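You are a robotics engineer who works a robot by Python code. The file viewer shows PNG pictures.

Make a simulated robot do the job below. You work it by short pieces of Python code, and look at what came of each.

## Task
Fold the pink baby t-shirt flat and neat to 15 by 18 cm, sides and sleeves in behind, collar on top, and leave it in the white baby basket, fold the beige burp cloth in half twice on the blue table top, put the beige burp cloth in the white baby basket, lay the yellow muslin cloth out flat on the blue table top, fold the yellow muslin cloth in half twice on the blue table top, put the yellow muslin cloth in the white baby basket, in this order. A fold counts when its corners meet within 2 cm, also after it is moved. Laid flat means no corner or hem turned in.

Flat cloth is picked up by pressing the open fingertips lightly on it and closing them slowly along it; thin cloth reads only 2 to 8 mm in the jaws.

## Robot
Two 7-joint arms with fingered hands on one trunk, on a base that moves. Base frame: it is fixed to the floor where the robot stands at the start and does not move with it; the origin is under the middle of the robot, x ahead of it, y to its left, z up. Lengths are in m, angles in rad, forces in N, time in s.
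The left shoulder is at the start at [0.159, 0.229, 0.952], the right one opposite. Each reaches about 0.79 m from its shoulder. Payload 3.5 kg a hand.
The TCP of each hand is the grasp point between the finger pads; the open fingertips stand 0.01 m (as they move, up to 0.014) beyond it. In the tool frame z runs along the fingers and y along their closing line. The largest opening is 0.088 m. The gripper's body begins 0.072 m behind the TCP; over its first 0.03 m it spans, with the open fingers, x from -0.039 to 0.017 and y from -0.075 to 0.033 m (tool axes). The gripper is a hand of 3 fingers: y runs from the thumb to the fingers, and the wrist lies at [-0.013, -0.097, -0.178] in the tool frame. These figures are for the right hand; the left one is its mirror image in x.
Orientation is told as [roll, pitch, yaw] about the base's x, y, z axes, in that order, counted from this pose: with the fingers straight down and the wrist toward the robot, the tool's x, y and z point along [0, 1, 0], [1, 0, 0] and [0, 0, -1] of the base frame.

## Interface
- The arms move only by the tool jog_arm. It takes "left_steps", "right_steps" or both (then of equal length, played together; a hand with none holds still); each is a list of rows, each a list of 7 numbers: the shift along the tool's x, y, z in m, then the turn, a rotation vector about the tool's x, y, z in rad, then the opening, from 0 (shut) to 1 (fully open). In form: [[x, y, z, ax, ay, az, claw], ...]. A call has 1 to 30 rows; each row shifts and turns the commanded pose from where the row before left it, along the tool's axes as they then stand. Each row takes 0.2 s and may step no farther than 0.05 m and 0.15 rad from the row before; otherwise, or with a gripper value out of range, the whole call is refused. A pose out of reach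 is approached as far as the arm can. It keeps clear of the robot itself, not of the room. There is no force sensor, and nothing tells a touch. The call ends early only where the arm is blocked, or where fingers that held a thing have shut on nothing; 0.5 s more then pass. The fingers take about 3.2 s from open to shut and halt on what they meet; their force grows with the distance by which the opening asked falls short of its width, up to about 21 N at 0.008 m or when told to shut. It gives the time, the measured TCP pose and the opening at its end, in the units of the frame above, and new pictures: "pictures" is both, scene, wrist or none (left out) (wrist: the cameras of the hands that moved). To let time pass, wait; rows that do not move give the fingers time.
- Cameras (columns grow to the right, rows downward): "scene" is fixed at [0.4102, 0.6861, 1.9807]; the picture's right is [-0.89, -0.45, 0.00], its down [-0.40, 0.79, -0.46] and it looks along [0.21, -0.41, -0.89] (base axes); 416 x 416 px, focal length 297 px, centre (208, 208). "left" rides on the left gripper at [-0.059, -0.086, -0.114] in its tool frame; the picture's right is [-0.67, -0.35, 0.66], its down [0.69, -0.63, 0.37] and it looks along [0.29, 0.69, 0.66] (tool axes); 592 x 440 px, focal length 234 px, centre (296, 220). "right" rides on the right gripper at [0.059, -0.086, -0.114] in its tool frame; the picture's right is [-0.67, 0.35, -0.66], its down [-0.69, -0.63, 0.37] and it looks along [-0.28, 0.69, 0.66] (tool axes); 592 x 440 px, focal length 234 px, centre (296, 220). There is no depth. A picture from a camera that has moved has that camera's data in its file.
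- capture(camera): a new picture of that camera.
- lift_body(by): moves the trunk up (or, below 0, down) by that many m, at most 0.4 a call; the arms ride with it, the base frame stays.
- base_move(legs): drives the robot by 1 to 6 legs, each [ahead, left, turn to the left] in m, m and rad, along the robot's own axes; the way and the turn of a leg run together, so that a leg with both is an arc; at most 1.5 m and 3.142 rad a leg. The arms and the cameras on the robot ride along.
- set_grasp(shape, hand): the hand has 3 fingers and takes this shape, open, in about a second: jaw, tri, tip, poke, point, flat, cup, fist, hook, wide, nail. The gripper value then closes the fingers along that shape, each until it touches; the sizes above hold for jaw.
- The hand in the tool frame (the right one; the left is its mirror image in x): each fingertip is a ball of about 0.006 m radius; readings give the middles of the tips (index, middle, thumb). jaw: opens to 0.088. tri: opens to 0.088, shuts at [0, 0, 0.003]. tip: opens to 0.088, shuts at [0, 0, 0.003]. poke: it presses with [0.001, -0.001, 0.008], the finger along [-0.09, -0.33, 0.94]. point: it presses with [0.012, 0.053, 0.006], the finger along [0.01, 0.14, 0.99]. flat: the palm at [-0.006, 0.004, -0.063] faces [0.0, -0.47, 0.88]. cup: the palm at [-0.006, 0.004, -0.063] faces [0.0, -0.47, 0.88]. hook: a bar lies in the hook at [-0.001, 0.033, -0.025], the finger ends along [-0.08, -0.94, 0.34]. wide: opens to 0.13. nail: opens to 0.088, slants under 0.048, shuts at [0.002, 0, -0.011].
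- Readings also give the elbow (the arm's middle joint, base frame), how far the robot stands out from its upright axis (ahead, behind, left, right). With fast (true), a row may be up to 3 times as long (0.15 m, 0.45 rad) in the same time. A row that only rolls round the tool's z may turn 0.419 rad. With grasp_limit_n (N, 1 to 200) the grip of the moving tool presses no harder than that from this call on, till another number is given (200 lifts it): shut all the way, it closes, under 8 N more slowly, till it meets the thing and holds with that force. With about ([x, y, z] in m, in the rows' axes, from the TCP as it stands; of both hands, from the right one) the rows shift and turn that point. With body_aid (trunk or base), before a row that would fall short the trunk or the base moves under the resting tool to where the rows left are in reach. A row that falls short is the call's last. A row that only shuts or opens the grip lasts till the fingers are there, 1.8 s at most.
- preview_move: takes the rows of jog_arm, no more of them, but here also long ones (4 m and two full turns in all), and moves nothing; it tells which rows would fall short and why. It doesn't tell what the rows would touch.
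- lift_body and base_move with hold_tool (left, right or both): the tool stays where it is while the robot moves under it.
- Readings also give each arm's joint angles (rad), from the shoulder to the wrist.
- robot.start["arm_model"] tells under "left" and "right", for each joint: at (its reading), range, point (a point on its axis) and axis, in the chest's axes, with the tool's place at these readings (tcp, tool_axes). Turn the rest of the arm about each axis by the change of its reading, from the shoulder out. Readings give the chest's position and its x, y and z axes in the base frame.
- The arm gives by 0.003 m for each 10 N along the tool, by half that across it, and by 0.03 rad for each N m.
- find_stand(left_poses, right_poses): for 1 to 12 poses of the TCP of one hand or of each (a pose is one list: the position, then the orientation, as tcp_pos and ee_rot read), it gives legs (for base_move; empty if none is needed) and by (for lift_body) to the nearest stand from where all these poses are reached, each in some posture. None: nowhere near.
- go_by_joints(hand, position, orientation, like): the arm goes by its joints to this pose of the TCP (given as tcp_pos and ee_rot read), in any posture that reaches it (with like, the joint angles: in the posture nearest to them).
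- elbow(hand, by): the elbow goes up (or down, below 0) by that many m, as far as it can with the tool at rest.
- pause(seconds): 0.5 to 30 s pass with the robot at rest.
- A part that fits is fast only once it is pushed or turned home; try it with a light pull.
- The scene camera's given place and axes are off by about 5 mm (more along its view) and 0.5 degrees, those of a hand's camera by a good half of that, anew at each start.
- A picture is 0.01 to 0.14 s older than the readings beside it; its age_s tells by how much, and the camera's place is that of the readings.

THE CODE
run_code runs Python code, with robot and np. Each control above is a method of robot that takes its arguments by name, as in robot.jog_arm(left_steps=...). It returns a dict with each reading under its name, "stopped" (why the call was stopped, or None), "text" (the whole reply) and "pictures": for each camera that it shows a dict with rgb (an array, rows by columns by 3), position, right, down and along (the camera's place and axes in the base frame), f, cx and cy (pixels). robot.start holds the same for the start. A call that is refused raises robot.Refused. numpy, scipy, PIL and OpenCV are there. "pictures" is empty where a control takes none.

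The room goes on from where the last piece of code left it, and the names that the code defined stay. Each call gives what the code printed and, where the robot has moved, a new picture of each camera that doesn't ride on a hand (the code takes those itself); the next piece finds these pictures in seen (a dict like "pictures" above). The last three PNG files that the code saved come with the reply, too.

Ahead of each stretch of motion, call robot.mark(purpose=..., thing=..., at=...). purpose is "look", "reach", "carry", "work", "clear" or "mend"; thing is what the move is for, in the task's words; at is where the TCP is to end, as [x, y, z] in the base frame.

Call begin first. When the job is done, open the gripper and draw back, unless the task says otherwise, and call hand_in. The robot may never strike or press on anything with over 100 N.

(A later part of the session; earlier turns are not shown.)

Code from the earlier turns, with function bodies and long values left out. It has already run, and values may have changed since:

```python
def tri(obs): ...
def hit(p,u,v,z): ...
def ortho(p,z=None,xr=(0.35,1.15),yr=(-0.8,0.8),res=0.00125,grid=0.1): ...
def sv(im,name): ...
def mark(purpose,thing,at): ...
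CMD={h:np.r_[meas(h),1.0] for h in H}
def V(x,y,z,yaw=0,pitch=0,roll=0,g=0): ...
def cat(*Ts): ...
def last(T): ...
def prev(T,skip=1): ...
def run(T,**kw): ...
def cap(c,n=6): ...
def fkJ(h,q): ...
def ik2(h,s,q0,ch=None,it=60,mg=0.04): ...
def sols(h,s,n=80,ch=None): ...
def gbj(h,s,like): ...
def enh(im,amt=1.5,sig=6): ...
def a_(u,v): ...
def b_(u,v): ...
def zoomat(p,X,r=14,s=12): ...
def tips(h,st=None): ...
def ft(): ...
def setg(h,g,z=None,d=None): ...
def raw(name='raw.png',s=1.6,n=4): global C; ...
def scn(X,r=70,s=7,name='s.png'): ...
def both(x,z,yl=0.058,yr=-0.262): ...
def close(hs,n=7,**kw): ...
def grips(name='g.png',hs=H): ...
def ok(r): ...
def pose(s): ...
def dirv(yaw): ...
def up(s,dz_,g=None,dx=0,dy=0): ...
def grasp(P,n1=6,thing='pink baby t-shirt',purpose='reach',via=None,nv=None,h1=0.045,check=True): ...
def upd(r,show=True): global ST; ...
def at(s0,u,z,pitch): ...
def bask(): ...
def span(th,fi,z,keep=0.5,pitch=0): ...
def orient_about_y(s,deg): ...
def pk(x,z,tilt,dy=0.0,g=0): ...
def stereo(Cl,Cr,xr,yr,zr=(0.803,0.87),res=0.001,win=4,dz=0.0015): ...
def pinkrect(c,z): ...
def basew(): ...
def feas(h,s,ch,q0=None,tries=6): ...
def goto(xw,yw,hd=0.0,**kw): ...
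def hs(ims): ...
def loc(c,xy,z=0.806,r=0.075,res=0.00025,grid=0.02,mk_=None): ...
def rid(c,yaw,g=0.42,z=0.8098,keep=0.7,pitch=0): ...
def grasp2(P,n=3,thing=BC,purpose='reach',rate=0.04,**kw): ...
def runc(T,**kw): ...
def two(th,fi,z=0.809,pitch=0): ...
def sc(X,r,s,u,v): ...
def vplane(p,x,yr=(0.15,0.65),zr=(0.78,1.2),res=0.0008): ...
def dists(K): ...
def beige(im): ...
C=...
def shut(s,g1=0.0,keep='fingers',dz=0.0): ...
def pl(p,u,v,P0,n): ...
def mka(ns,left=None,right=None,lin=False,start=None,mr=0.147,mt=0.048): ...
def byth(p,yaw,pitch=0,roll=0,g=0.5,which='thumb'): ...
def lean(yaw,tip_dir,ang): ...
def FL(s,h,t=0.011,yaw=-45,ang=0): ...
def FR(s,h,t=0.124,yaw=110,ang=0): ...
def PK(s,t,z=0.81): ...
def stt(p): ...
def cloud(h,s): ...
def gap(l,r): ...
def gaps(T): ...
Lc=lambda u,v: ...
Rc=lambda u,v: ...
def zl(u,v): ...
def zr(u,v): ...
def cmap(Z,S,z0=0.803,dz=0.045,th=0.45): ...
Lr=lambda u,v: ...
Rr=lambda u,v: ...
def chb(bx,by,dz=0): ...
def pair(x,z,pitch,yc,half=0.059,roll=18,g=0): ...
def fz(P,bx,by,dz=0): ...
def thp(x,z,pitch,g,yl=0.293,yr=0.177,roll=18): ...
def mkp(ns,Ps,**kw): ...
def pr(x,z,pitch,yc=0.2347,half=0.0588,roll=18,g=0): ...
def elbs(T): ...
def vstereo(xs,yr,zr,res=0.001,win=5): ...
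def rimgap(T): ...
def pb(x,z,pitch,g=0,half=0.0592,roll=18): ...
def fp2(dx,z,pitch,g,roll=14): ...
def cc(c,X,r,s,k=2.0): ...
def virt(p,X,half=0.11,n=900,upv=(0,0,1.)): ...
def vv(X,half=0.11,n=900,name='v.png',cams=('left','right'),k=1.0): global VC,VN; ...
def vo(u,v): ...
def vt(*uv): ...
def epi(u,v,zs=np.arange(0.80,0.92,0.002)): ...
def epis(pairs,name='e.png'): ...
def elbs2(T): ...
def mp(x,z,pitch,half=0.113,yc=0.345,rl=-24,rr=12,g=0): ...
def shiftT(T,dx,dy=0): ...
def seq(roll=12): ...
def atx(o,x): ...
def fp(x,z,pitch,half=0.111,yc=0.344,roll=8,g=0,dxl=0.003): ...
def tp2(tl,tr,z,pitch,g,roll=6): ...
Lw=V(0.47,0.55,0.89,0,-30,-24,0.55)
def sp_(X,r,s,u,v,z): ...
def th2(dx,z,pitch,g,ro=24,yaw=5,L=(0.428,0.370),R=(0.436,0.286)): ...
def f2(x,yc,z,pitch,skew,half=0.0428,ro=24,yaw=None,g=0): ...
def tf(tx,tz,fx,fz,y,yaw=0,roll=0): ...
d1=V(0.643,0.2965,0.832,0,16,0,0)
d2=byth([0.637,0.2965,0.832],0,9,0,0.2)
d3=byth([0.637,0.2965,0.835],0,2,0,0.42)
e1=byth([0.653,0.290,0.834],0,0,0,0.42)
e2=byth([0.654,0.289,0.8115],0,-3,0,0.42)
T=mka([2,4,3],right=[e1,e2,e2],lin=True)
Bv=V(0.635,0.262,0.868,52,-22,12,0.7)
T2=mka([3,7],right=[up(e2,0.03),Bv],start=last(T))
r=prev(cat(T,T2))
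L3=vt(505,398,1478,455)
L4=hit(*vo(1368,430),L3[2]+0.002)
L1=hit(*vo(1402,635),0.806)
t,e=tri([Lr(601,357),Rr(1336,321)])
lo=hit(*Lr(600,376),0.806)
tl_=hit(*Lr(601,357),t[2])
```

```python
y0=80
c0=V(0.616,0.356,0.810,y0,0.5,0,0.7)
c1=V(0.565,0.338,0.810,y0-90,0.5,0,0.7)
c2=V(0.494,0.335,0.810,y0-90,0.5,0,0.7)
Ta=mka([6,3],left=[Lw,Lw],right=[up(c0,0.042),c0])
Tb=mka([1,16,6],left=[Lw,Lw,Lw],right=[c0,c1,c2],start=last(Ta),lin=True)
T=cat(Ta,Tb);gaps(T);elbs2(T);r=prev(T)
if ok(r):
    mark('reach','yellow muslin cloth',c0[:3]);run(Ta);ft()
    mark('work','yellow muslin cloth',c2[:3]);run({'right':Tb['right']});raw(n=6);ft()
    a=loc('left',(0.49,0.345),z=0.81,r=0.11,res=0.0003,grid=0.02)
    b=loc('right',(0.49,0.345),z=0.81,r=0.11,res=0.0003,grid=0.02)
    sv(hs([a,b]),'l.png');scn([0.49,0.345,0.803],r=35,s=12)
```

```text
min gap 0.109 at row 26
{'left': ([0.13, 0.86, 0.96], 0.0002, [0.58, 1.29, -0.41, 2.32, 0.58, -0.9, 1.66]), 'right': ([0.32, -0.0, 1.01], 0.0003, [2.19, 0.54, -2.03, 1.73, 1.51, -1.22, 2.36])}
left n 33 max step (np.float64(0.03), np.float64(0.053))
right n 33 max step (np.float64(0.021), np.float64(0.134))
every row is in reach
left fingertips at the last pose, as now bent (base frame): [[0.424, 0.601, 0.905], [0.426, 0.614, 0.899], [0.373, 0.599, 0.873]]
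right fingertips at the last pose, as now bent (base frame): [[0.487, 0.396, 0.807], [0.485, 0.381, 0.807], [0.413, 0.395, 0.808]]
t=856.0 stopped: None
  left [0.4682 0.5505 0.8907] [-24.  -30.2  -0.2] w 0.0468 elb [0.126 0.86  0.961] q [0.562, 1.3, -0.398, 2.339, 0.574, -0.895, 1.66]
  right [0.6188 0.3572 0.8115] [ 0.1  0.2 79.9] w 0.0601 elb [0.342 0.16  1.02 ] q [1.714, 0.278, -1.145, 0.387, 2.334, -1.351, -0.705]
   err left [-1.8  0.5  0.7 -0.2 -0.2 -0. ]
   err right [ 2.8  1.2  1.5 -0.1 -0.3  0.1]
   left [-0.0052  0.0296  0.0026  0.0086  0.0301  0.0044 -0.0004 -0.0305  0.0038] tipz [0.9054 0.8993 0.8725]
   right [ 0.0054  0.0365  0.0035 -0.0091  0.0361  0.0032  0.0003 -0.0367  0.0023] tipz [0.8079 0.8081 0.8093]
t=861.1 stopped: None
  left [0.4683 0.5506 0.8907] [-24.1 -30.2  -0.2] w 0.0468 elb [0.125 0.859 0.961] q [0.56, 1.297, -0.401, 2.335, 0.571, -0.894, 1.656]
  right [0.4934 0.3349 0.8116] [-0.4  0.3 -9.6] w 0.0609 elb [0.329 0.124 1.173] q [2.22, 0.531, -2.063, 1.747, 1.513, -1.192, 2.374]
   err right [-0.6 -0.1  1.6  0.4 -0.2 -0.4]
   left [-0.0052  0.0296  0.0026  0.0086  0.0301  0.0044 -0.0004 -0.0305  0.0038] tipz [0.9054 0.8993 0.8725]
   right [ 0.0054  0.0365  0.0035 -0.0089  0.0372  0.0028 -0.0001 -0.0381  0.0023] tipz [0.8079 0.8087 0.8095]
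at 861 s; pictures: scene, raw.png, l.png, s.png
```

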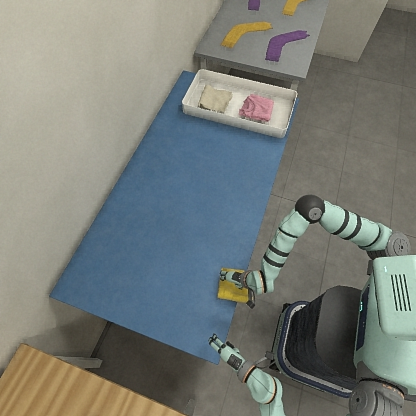

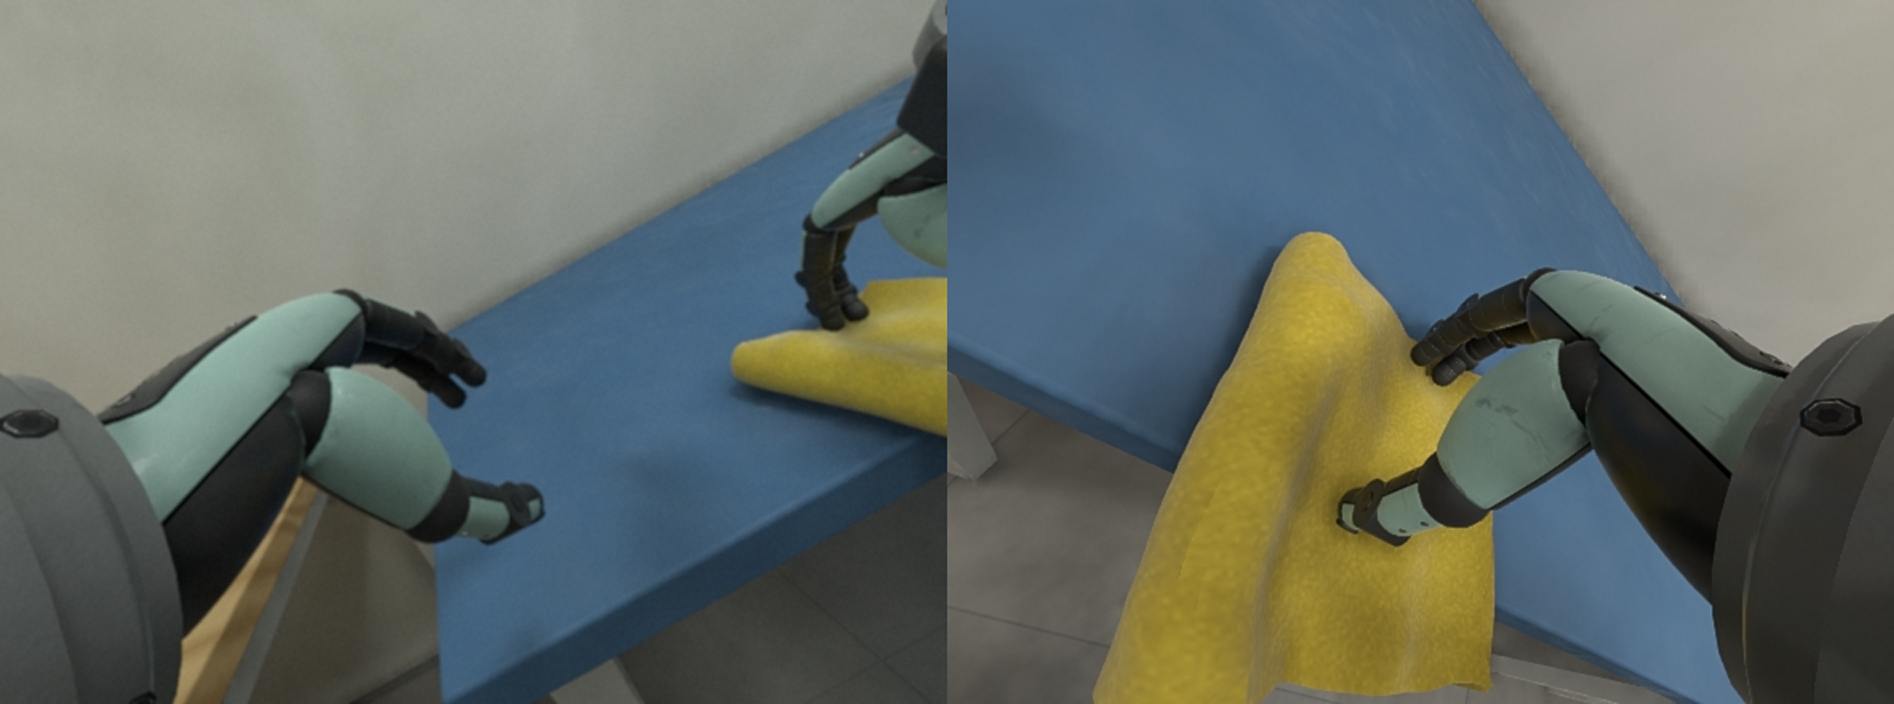

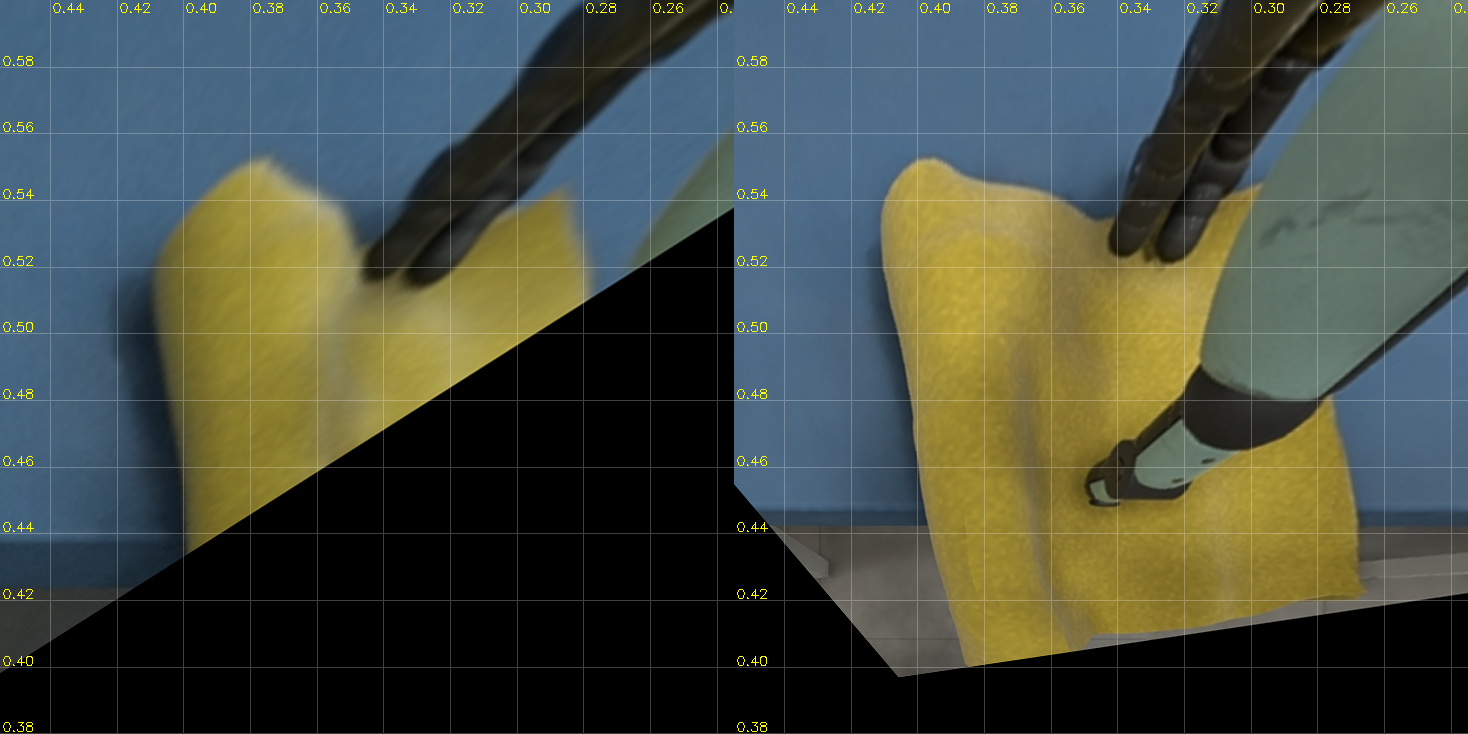

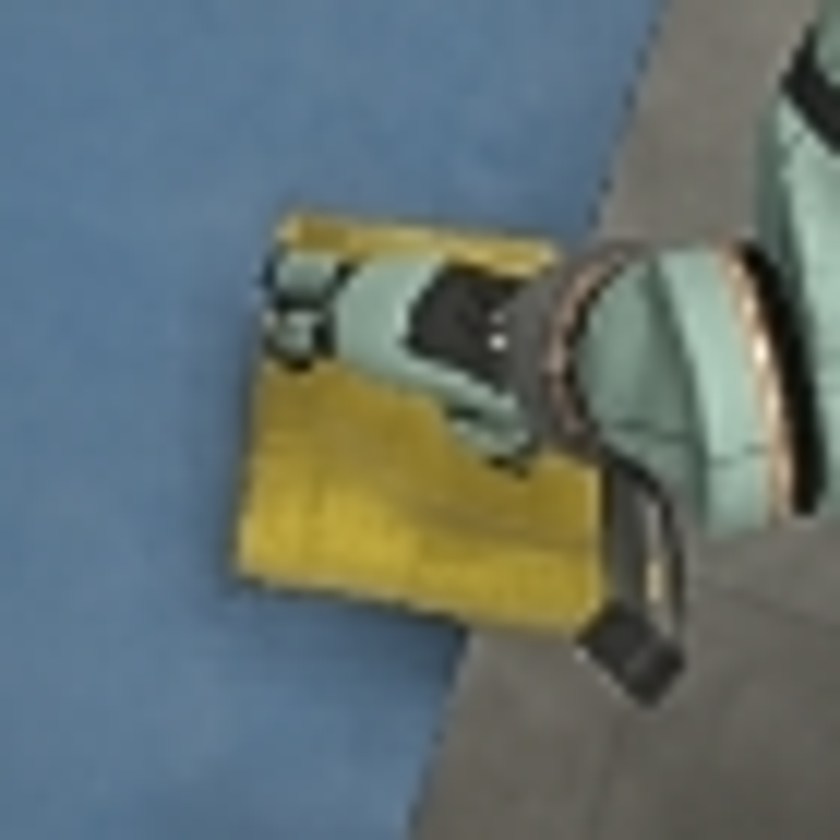

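```python
s2=V(0.4955,0.3325,0.810,-18,0.5,0,0.7)
T0=mka([4],right=[s2],lin=True)
ro=24;yl,yr=0.376,0.290
p1=thp(0.385,0.835,-42,.62,yl,yr,ro)
Ra=up(s2,0.04,g=0.7);Rb=V(0.455,0.295,0.875,-7,-18,14,0.66)
Lb=V(0.445,0.49,0.88,0,-35,-24,0.6)
T1=mka([3,4,6],left=[Lw,Lb,p1['left']],right=[Ra,Rb,p1['right']],start=last(T0))
T0b=dict(left=np.array([Lw]*len(T0['right'])),right=T0['right'])
T=cat(T0b,T1);gaps(T);elbs2(T);r=prev(T)
if ok(r):
    mark('work','yellow muslin cloth',s2[:3]);run(T0)
    mark('reach','yellow muslin cloth',[0.432,0.376,0.815]);run(T1);raw(n=6)
    vv(np.array([0.44,0.335,0.808]),half=0.09,n=900)
    scn([0.48,0.345,0.803],r=35,s=12)
```

```text
min gap 0.037 at row 17
{'left': ([0.16, 0.72, 0.8], 0.0002, [0.62, 0.59, -0.83, 2.39, -0.05, -1.38, 1.68]), 'right': ([0.31, -0.03, 1.05], 0.0003, [1.67, 0.94, -1.93, 2.45, 0.23, -1.93, 2.96])}
left n 18 max step (np.float64(0.027), np.float64(0.027))
right n 18 max step (np.float64(0.018), np.float64(0.123))
every row is in reach
left fingertips at the last pose, as now bent (base frame): [[0.38, 0.421, 0.879], [0.383, 0.434, 0.874], [0.337, 0.421, 0.837]]
right fingertips at the last pose, as now bent (base frame): [[0.397, 0.346, 0.884], [0.402, 0.334, 0.88], [0.344, 0.334, 0.833]]
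t=862.7 stopped: None
  left [0.4681 0.5506 0.8908] [-24.1 -30.2  -0.2] w 0.0468 elb [0.125 0.859 0.961] q [0.56, 1.297, -0.401, 2.337, 0.571, -0.895, 1.656]
  right [0.4957 0.3324 0.8113] [ -0.2   0.3 -17.6] w 0.0603 elb [0.327 0.137 1.173] q [2.234, 0.489, -2.077, 1.703, 1.616, -1.255, 2.475]
   err right [ 0.2 -0.1  1.3  0.4 -0.2 -0.2]
t=866.7 stopped: None
  left [0.4067 0.3774 0.8588] [-24.  -42.    0.2] w 0.0533 elb [0.159 0.717 0.801] q [0.62, 0.599, -0.84, 2.414, -0.052, -1.408, 1.696]
  right [0.409  0.2892 0.8598] [ 24.  -41.8  -0.1] w 0.0548 elb [ 0.314 -0.031  1.054] q [1.698, 0.935, -1.943, 2.466, 0.271, -1.963, 2.99]
   err left [-1.5  0.4 -0.2  0.2  0.  -0. ]
   err right [ 0.8  0.2  0.8 -0.1  0.2  0. ]
at 867 s; pictures: scene, raw.png, v.png, s.png
```

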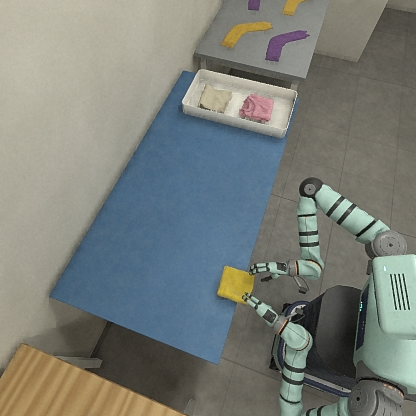

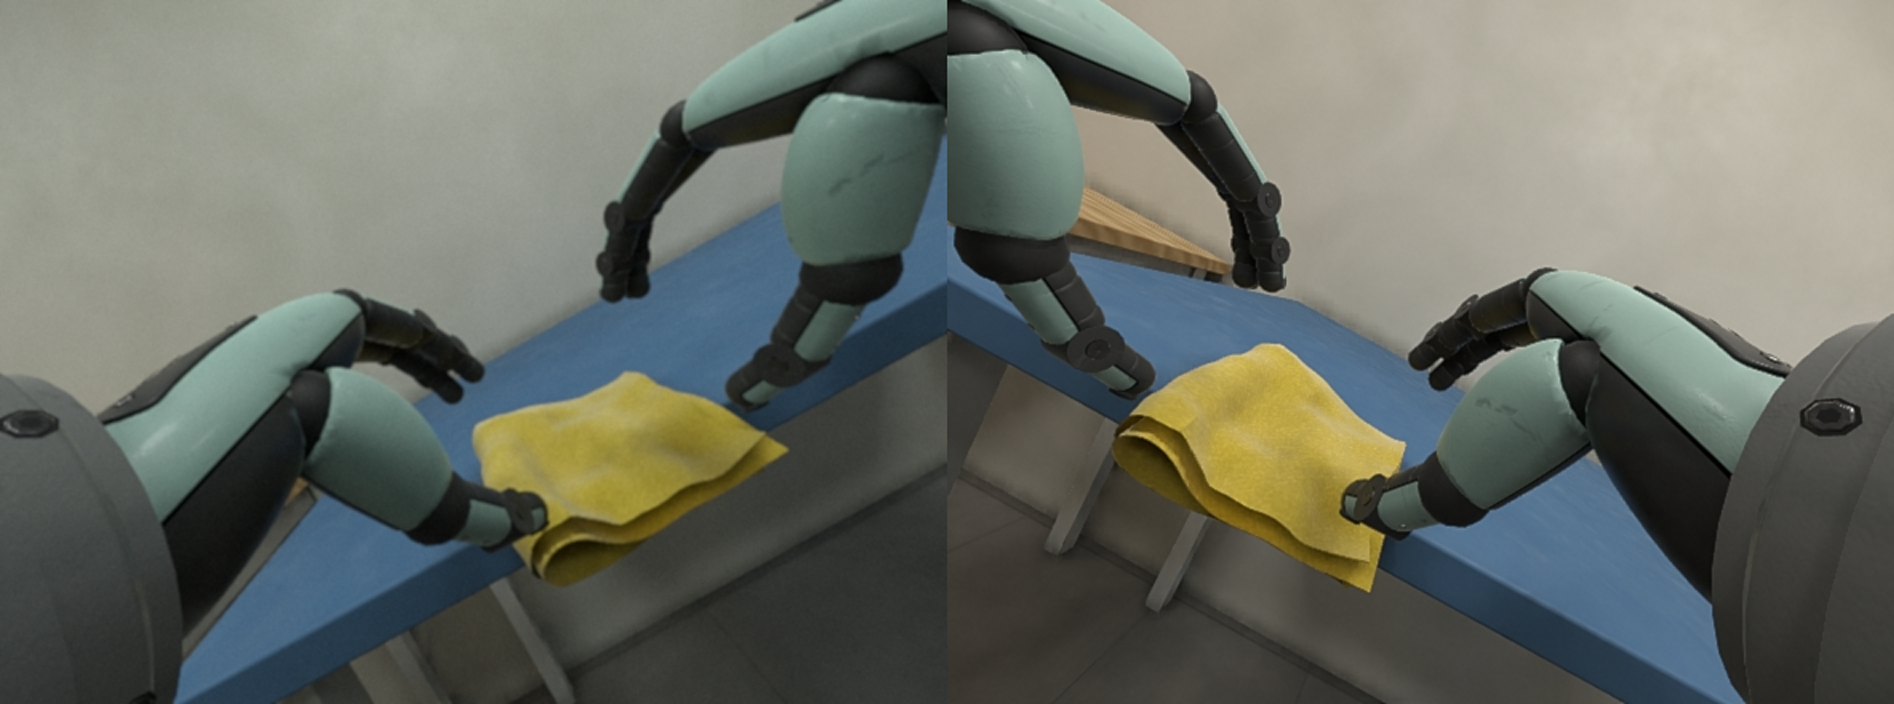

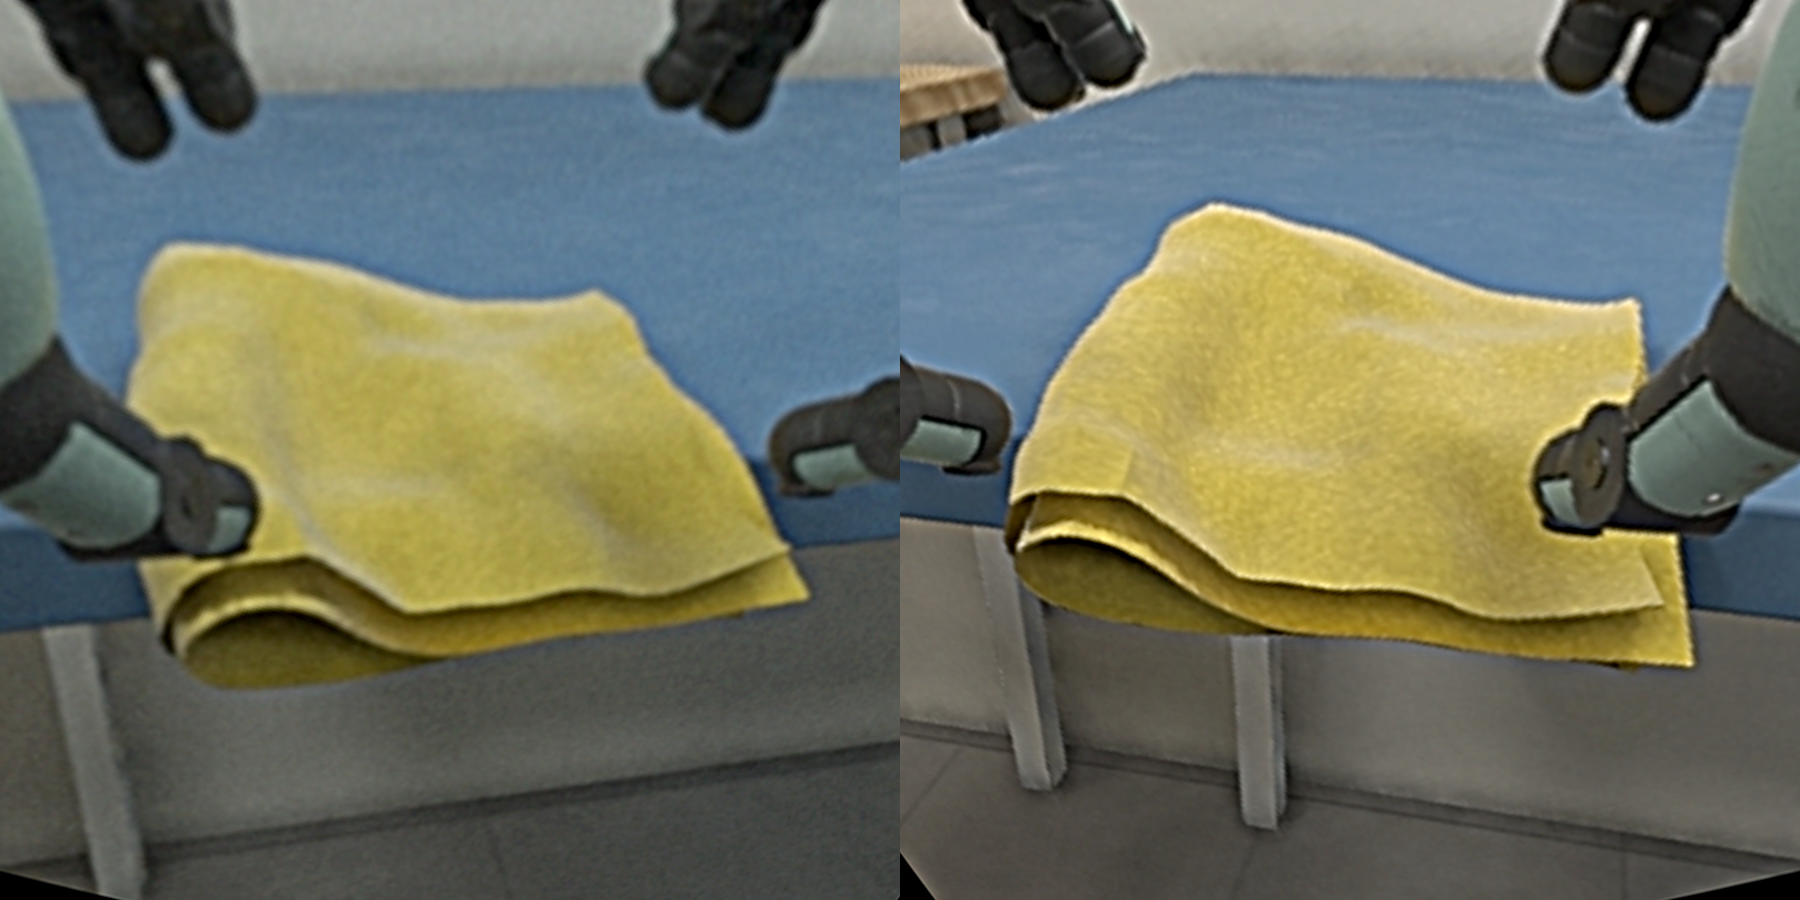

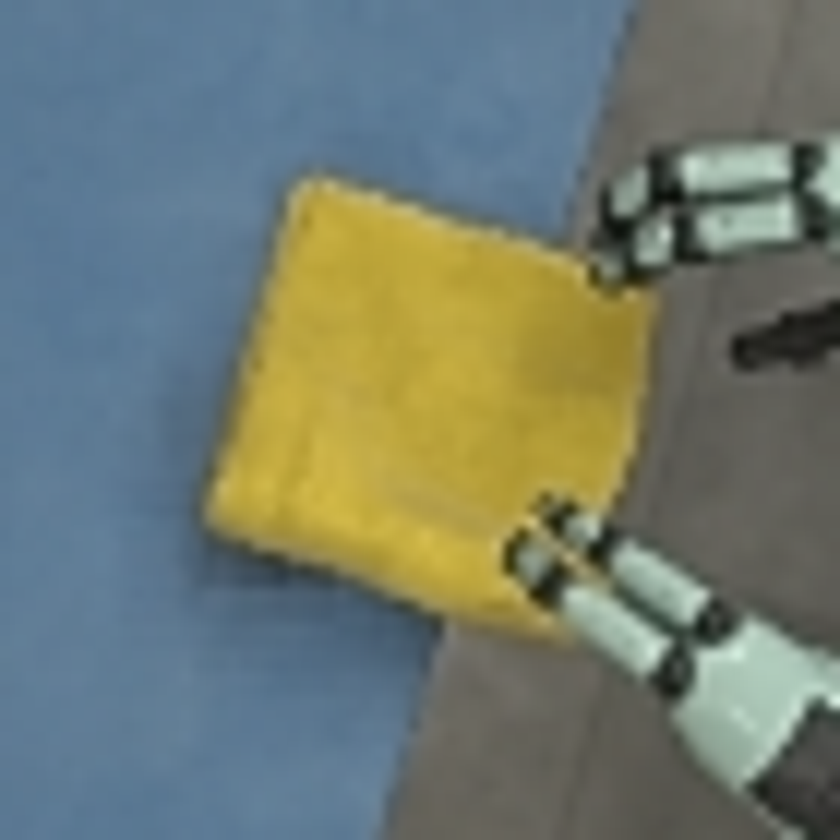

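```python
for n,uv in [('L4 corner',(790,547,1663,603)),('L3 corner',(809,598,1693,665)),('L1 corner',(742,615,1630,670)),('loop top',(307,555,1128,496)),('L4 valley',(410,612,1240,578)),('loop bottom join',(440,660,1280,633)),('loop left',(175,650,1015,550)),('far R',(595,291,1637,299))]:
    print(n,end=' ');vt(*uv)
C['scene']=cap('scene',10)
im=ortho(C['scene'],z=0.815,xr=(0.42,1.10),yr=(-0.80,-0.40),res=0.0007,grid=0.05);sv(im,'b.png')
print(robot.start['arm_model']['right']['range'],robot.start['arm_model']['left']['range'])
```

```text
L4 corner [0.4116 0.2749 0.7973] [0.0015, 0.0015]
L3 corner [0.4133 0.268  0.7839] [0.0015, 0.0015]
L1 corner [0.4209 0.2775 0.7757] [0.0013, 0.0013]
loop top [0.401  0.3656 0.8127] [0.002, 0.002]
L4 valley [0.407  0.3485 0.7951] [0.0016, 0.0016]
loop bottom join [0.4108 0.3425 0.7812] [0.0016, 0.0016]
loop left [0.3982 0.3873 0.8001] [0.0027, 0.0027]
far R [0.5278 0.2769 0.8136] [0.0019, 0.0019]
[[-1.15192, 2.96706], [-0.40143, 2.56563], [-2.56563, 2.56563], [0.03491, 2.51327], [-2.86234, 2.86234], [-2.86234, 2.86234], [-3.00197, 3.00197]] [[-1.15192, 2.96706], [-0.40143, 2.56563], [-2.56563, 2.56563], [0.03491, 2.51327], [-2.86234, 2.86234], [-2.86234, 2.86234], [-3.00197, 3.00197]]
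at 867 s; pictures: b.png
```

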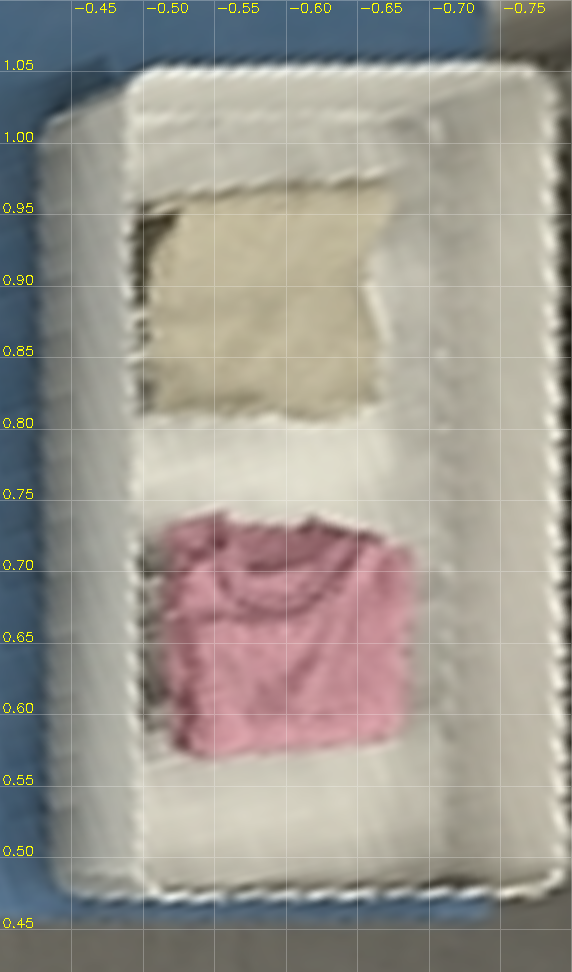

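```python
kw=dict(ro=24,yaw=1,L=(0.429,0.372),R=(0.434,0.291))
T1=mkp([4,3,3],[th2(-0.050,0.795,-54,.85,**kw),th2(-0.042,0.757,-60,.95,**kw),th2(-0.001,0.756,-61,.95,**kw)])
T2=mkp([7,5,3,2],[th2(0,0.795,-60,.48,**kw),th2(0,0.806,-59,.17,**kw),th2(0,0.810,-58,0,**kw),th2(0,0.810,-58,0,**kw)],lin=True,start=last(T1))
T=cat(T1,T2);gaps(T);elbs2(T);r=prev(T)
if ok(r):
    mark('reach','yellow muslin cloth',T['left'][-1][:3]);runc(T);raw(n=6);ft()
    vv(np.array([0.43,0.33,0.81]),half=0.085,n=900);scn([0.48,0.345,0.803],r=35,s=12)
```

```text
min gap 0.032 at row 4
{'left': ([0.12, 0.72, 0.79], 0.0003, [0.58, 0.61, -0.98, 2.13, -0.73, -1.1, 1.98]), 'right': ([0.3, -0.03, 0.95], 0.0003, [1.41, 0.86, -1.9, 2.17, -0.23, -1.91, 2.91])}
left n 27 max step (np.float64(0.019), np.float64(0.07))
right n 27 max step (np.float64(0.019), np.float64(0.07))
every row is in reach
left fingertips at the last pose, as now bent (base frame): [[0.398, 0.419, 0.845], [0.401, 0.433, 0.842], [0.364, 0.42, 0.787]]
right fingertips at the last pose, as now bent (base frame): [[0.414, 0.349, 0.846], [0.421, 0.337, 0.843], [0.379, 0.339, 0.787]]
t=872.6 stopped: None
  left [0.4284 0.3731 0.8168] [-24.3 -58.    1.3] w 0.0 elb [0.141 0.722 0.796] q [0.567, 0.614, -0.983, 2.145, -0.735, -1.108, 1.977]
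  right [0.4352 0.2896 0.8174] [ 23.5 -57.8   1.5] w 0.0 elb [ 0.264 -0.062  0.934] q [1.189, 0.906, -1.653, 2.189, -0.398, -1.695, 2.662]
   err left [-1.8  0.1  0.5  0.3  0.  -0.3]
   err right [-0.  -0.4  1.1  0.5  0.2 -0.5]
   left [-0.0066  0.0024  0.0047  0.0106  0.0034  0.0042  0.0004 -0.0089  0.0038] tipz [0.818  0.8153 0.8073]
   right [ 0.0055  0.0024  0.0038 -0.0083  0.0044  0.004  -0.0006 -0.0088  0.0035] tipz [0.8187 0.8174 0.8081]
at 873 s; pictures: scene, raw.png, v.png, s.png
```

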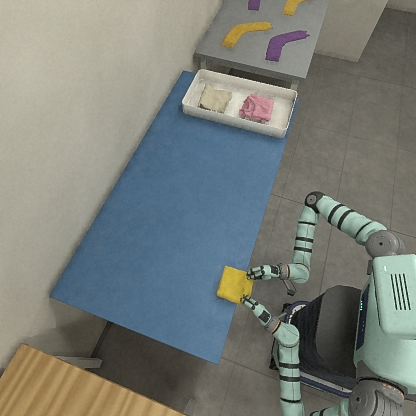

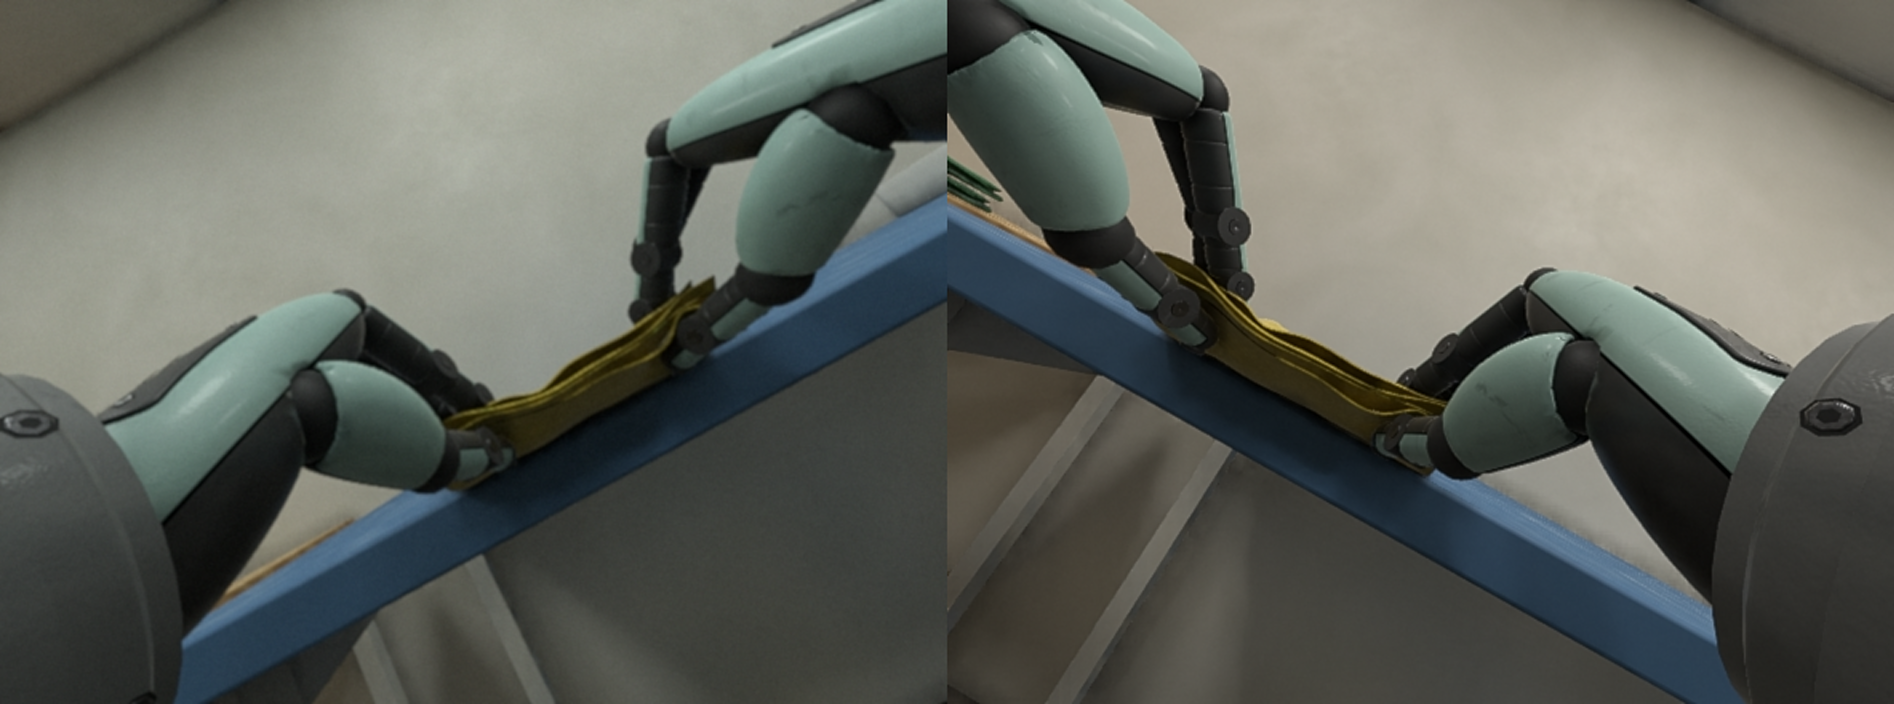

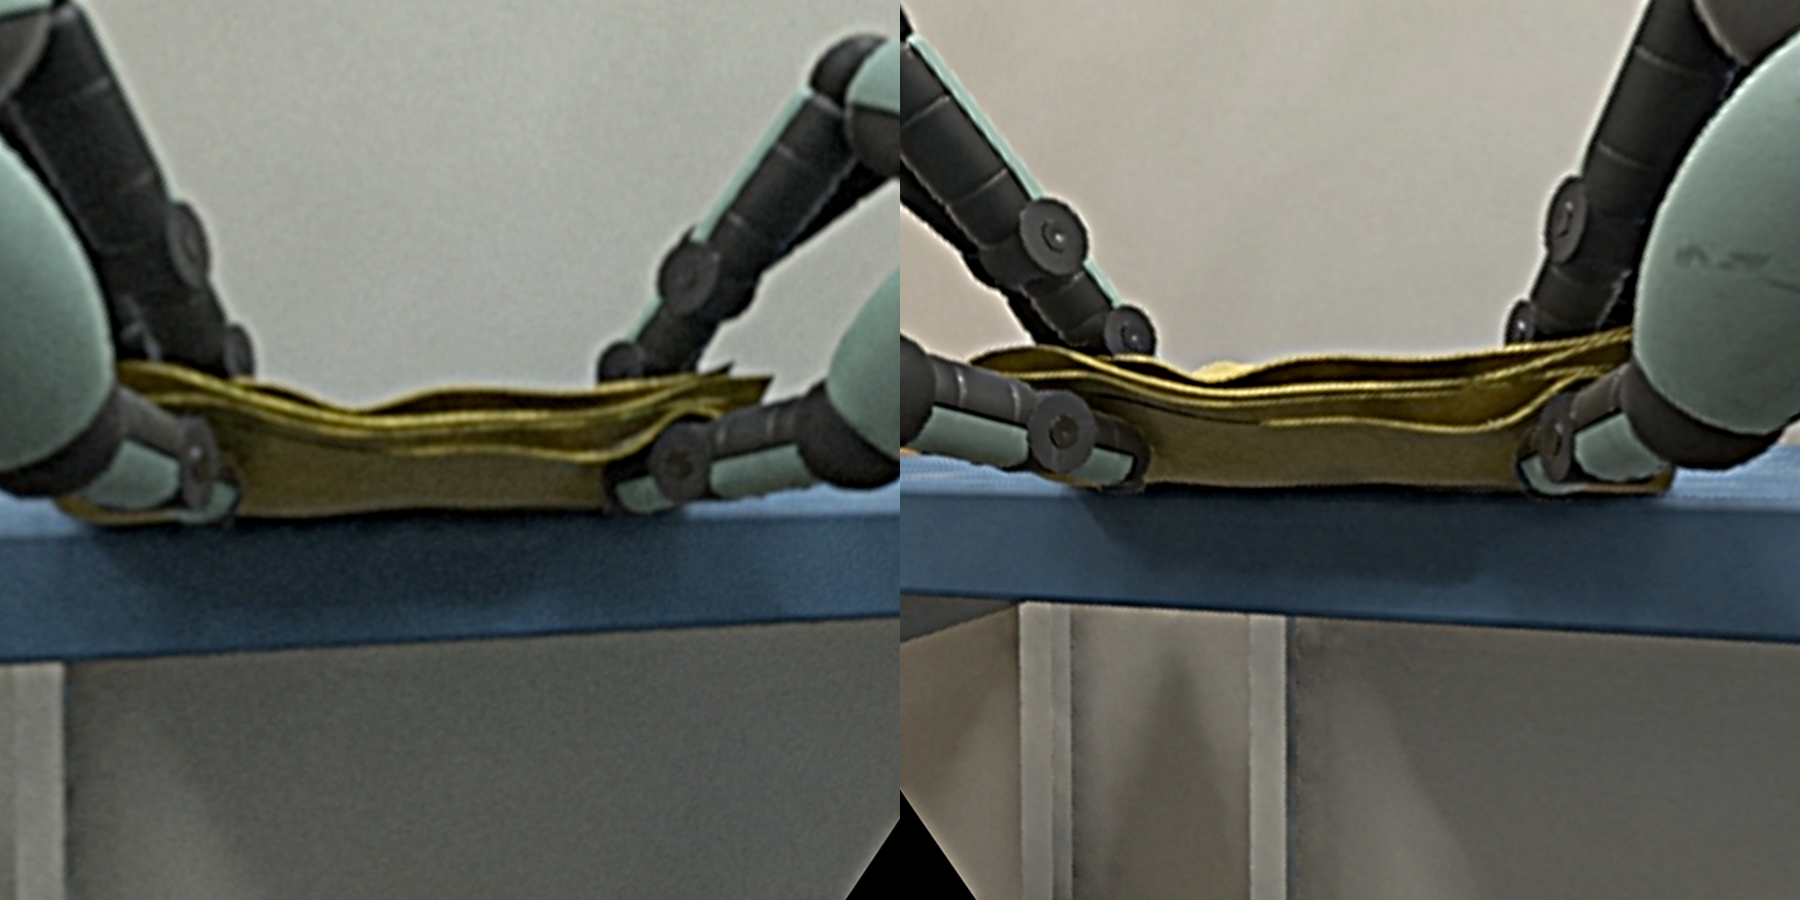

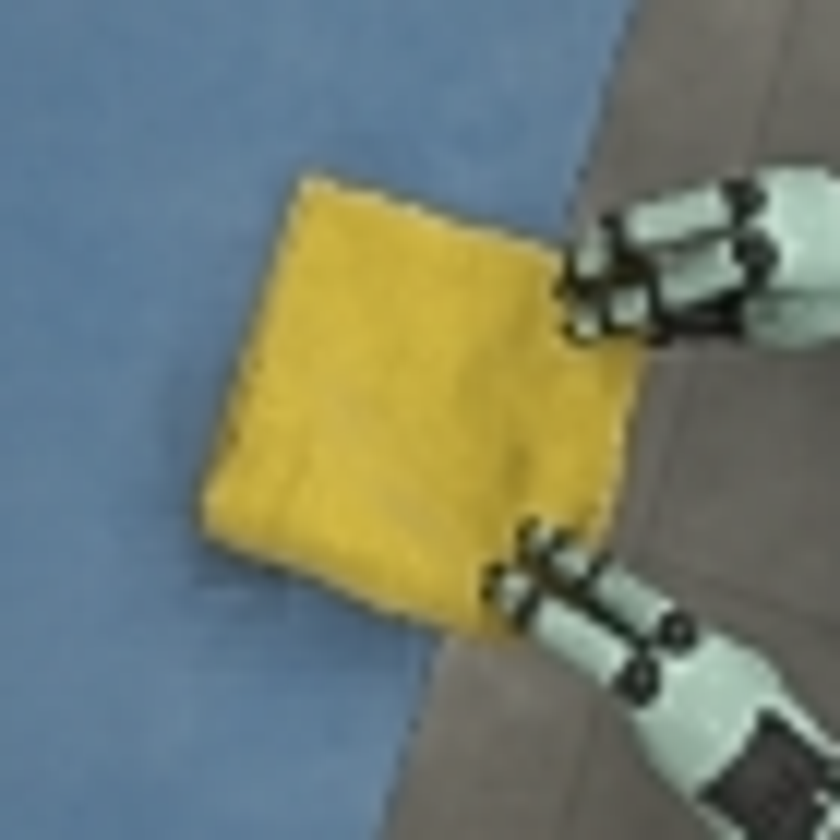

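```python
def mq(x,yc,z,pitch,skew=2.4,half=0.0416,ro=24,yaw=0,g=0): return f2(x,yc,z,pitch,skew,half,ro,yaw,g)
P=[mq(0.447,0.332,0.85,-54,3.2,yaw=0.8),mq(0.485,0.338,0.925,-44,2.6,yaw=0.3),mq(0.545,0.345,1.04,-34)]
T=mkp([3,5,7],P);gaps(T);elbs2(T);r=prev(T)
if ok(r):
    mark('carry','yellow muslin cloth',[0.858,-0.553,0.85]);run(T);raw(n=4);ft()
    scn([0.55,0.345,0.98],r=55,s=8)
```

```text
min gap 0.032 at row 0
{'left': ([0.15, 0.72, 0.8], 0.0003, [1.25, 0.63, -0.47, 2.03, 0.86, -1.62, 1.58]), 'right': ([0.27, -0.06, 0.94], 0.0001, [1.88, 1.1, -1.35, 2.05, 0.83, -1.19, 2.16])}
left n 15 max step (np.float64(0.025), np.float64(0.038))
right n 15 max step (np.float64(0.025), np.float64(0.038))
every row is in reach
left fingertips at the last pose, as now bent (base frame): [[0.494, 0.445, 1.041], [0.496, 0.459, 1.035], [0.485, 0.449, 1.034]]
right fingertips at the last pose, as now bent (base frame): [[0.507, 0.376, 1.041], [0.514, 0.364, 1.038], [0.5, 0.369, 1.034]]
t=876.2 stopped: None
  left [0.5414 0.3866 1.0408] [-24.1 -34.   -0.2] w 0.0 elb [0.303 0.683 0.937] q [1.25, 0.627, -0.454, 2.058, 0.871, -1.651, 1.588]
  right [0.5475 0.3034 1.0416] [ 23.8 -34.1   0.3] w 0.0 elb [ 0.288 -0.055  1.131] q [1.883, 1.114, -1.333, 2.068, 0.84, -1.203, 2.159]
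   err left [-1.8  0.   0.8 -0.2  0.  -0.1]
   err right [ 0.7 -0.   1.6  0.3 -0.1 -0.2]
   left [-0.006   0.0029  0.0038  0.0106  0.0034  0.0042  0.0013 -0.0077  0.0035] tipz [1.0416 1.0359 1.0334]
   right [ 0.0065  0.002   0.0039 -0.0087  0.0028  0.0046 -0.0006 -0.0088  0.0035] tipz [1.0419 1.0368 1.0338]
at 876 s; pictures: scene, raw.png, s.png
```

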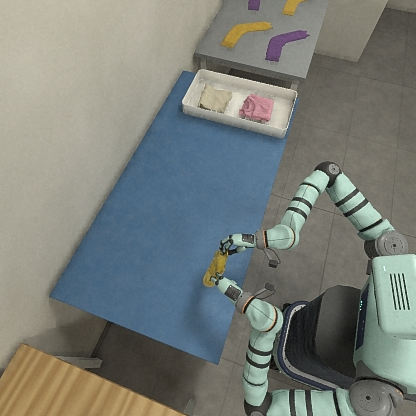

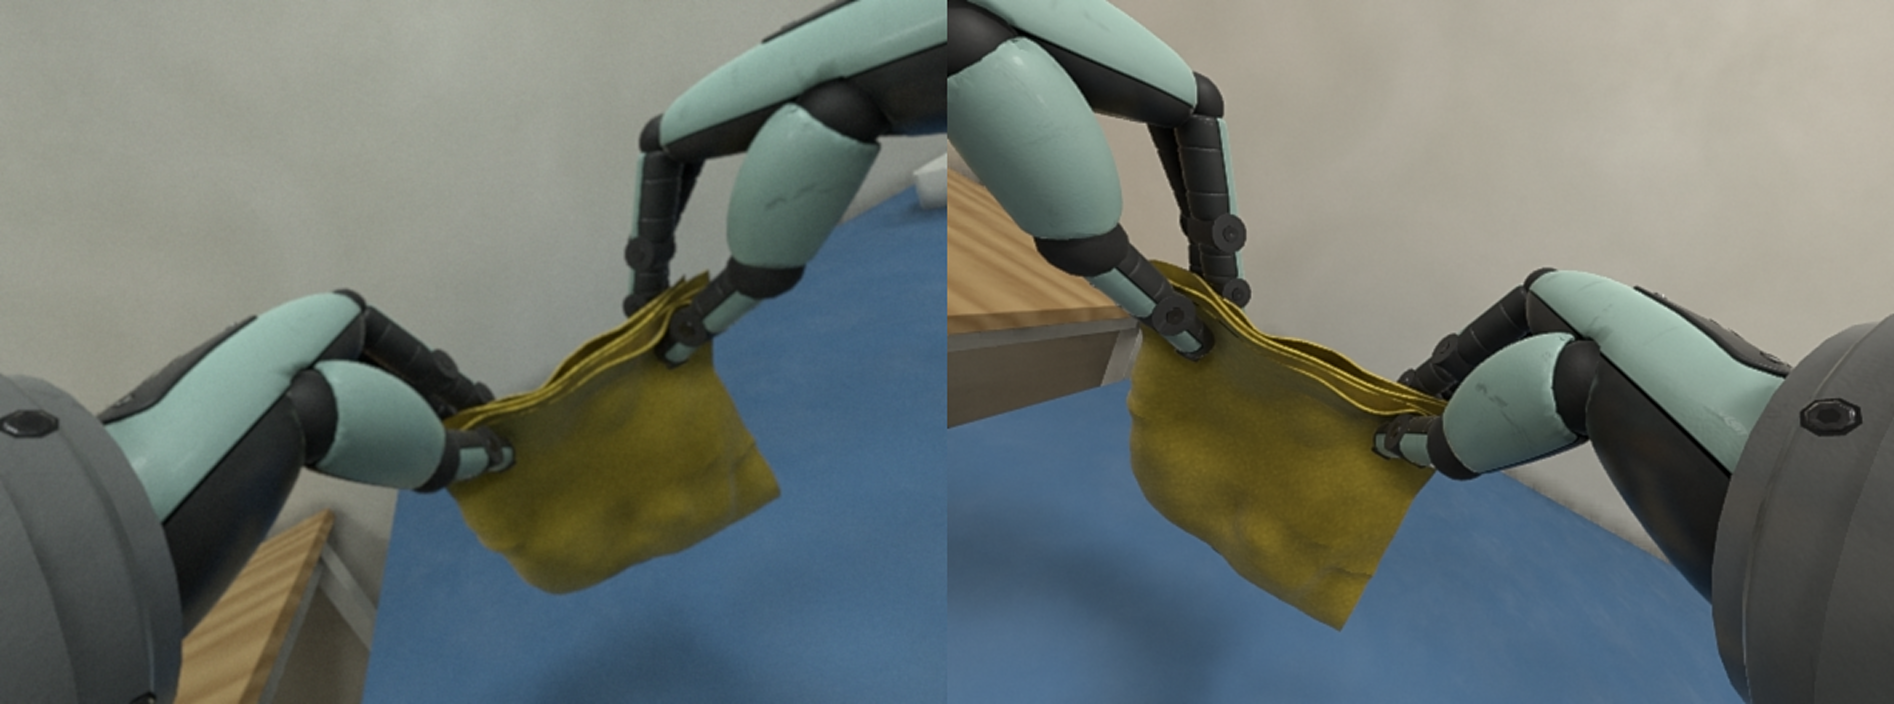

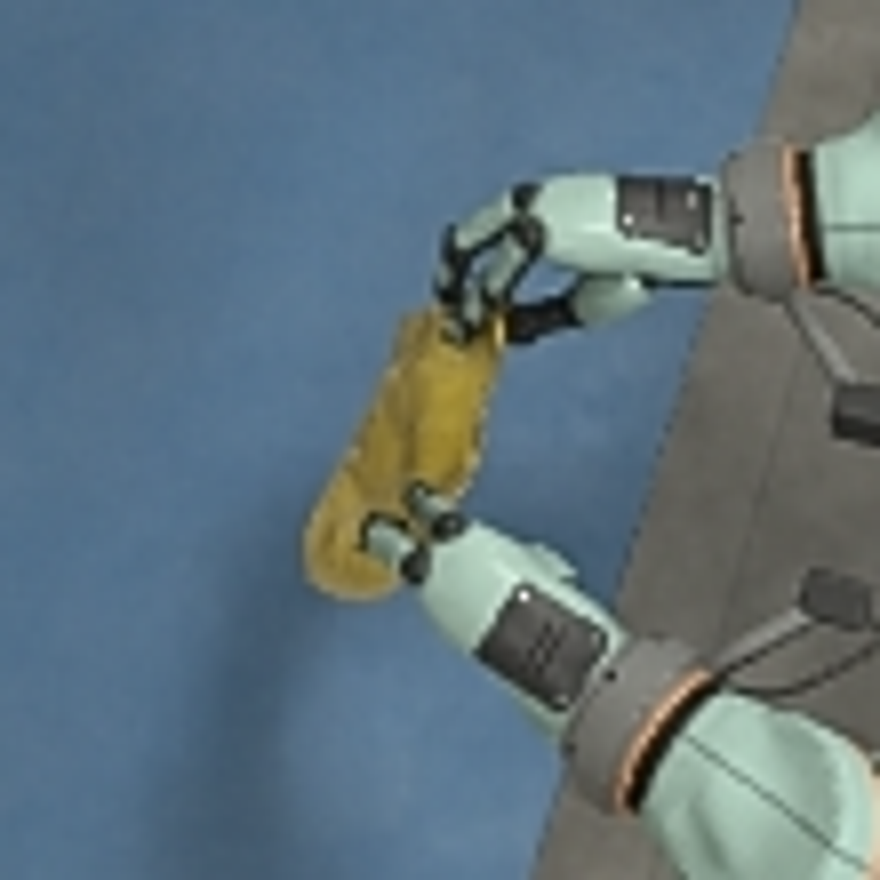

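```python
mark('carry','yellow muslin cloth',[0.77,-0.553,1.04])
r=robot.elbow(hand='left',by=0.18);upd(r);print(r['stopped'])
if not r['stopped']:
    r=goto(0.158,-0.590);raw(n=6);ft();print(CMD)
    a=loc('left',(0.85,-0.595),z=0.818,r=0.17,res=0.00045,grid=0.05)
    b=loc('right',(0.85,-0.595),z=0.818,r=0.17,res=0.00045,grid=0.05)
    sv(hs([a,b]),'l.png')
```

```text
t=877.6 stopped: None
  left [0.5417 0.3869 1.0407] [-24.2 -34.1   0.1] w 0.0 elb [0.29  0.748 1.111] q [1.796, 1.093, -1.218, 2.084, 0.857, -1.26, 2.115]
  right [0.5477 0.3037 1.0411] [ 23.8 -34.1   0.3] w 0.0 elb [ 0.288 -0.055  1.13 ] q [1.887, 1.115, -1.333, 2.068, 0.841, -1.204, 2.159]
None
t=883.0 stopped: None
  left [ 0.7738 -0.5508  1.0406] [-24.1 -34.    0.1] w 0.0 elb [ 0.521 -0.19   1.11 ] q [1.794, 1.093, -1.216, 2.084, 0.859, -1.26, 2.112]
  right [ 0.7802 -0.6344  1.041 ] [ 23.8 -34.1   0.5] w 0.0 elb [ 0.522 -0.994  1.13 ] q [1.885, 1.115, -1.333, 2.068, 0.841, -1.204, 2.159]
base [ 0.1652 -0.5963  0.3985]
   left [-0.006   0.0029  0.0038  0.0106  0.0034  0.0042  0.0013 -0.0077  0.0035] tipz [1.0414 1.0357 1.0332]
   right [ 0.0065  0.002   0.0039 -0.0087  0.0028  0.0046 -0.0006 -0.0088  0.0035] tipz [1.0413 1.0362 1.0332]
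{'left': array([  0.7738,  -0.5508,   1.0406,   0.0547, -34.0337, -24.1215,   0.    ]), 'right': array([  0.7802,  -0.6344,   1.041 ,   0.4557, -34.091 ,  23.7777,   0.    ])}
at 883 s; pictures: scene, raw.png, l.png
```

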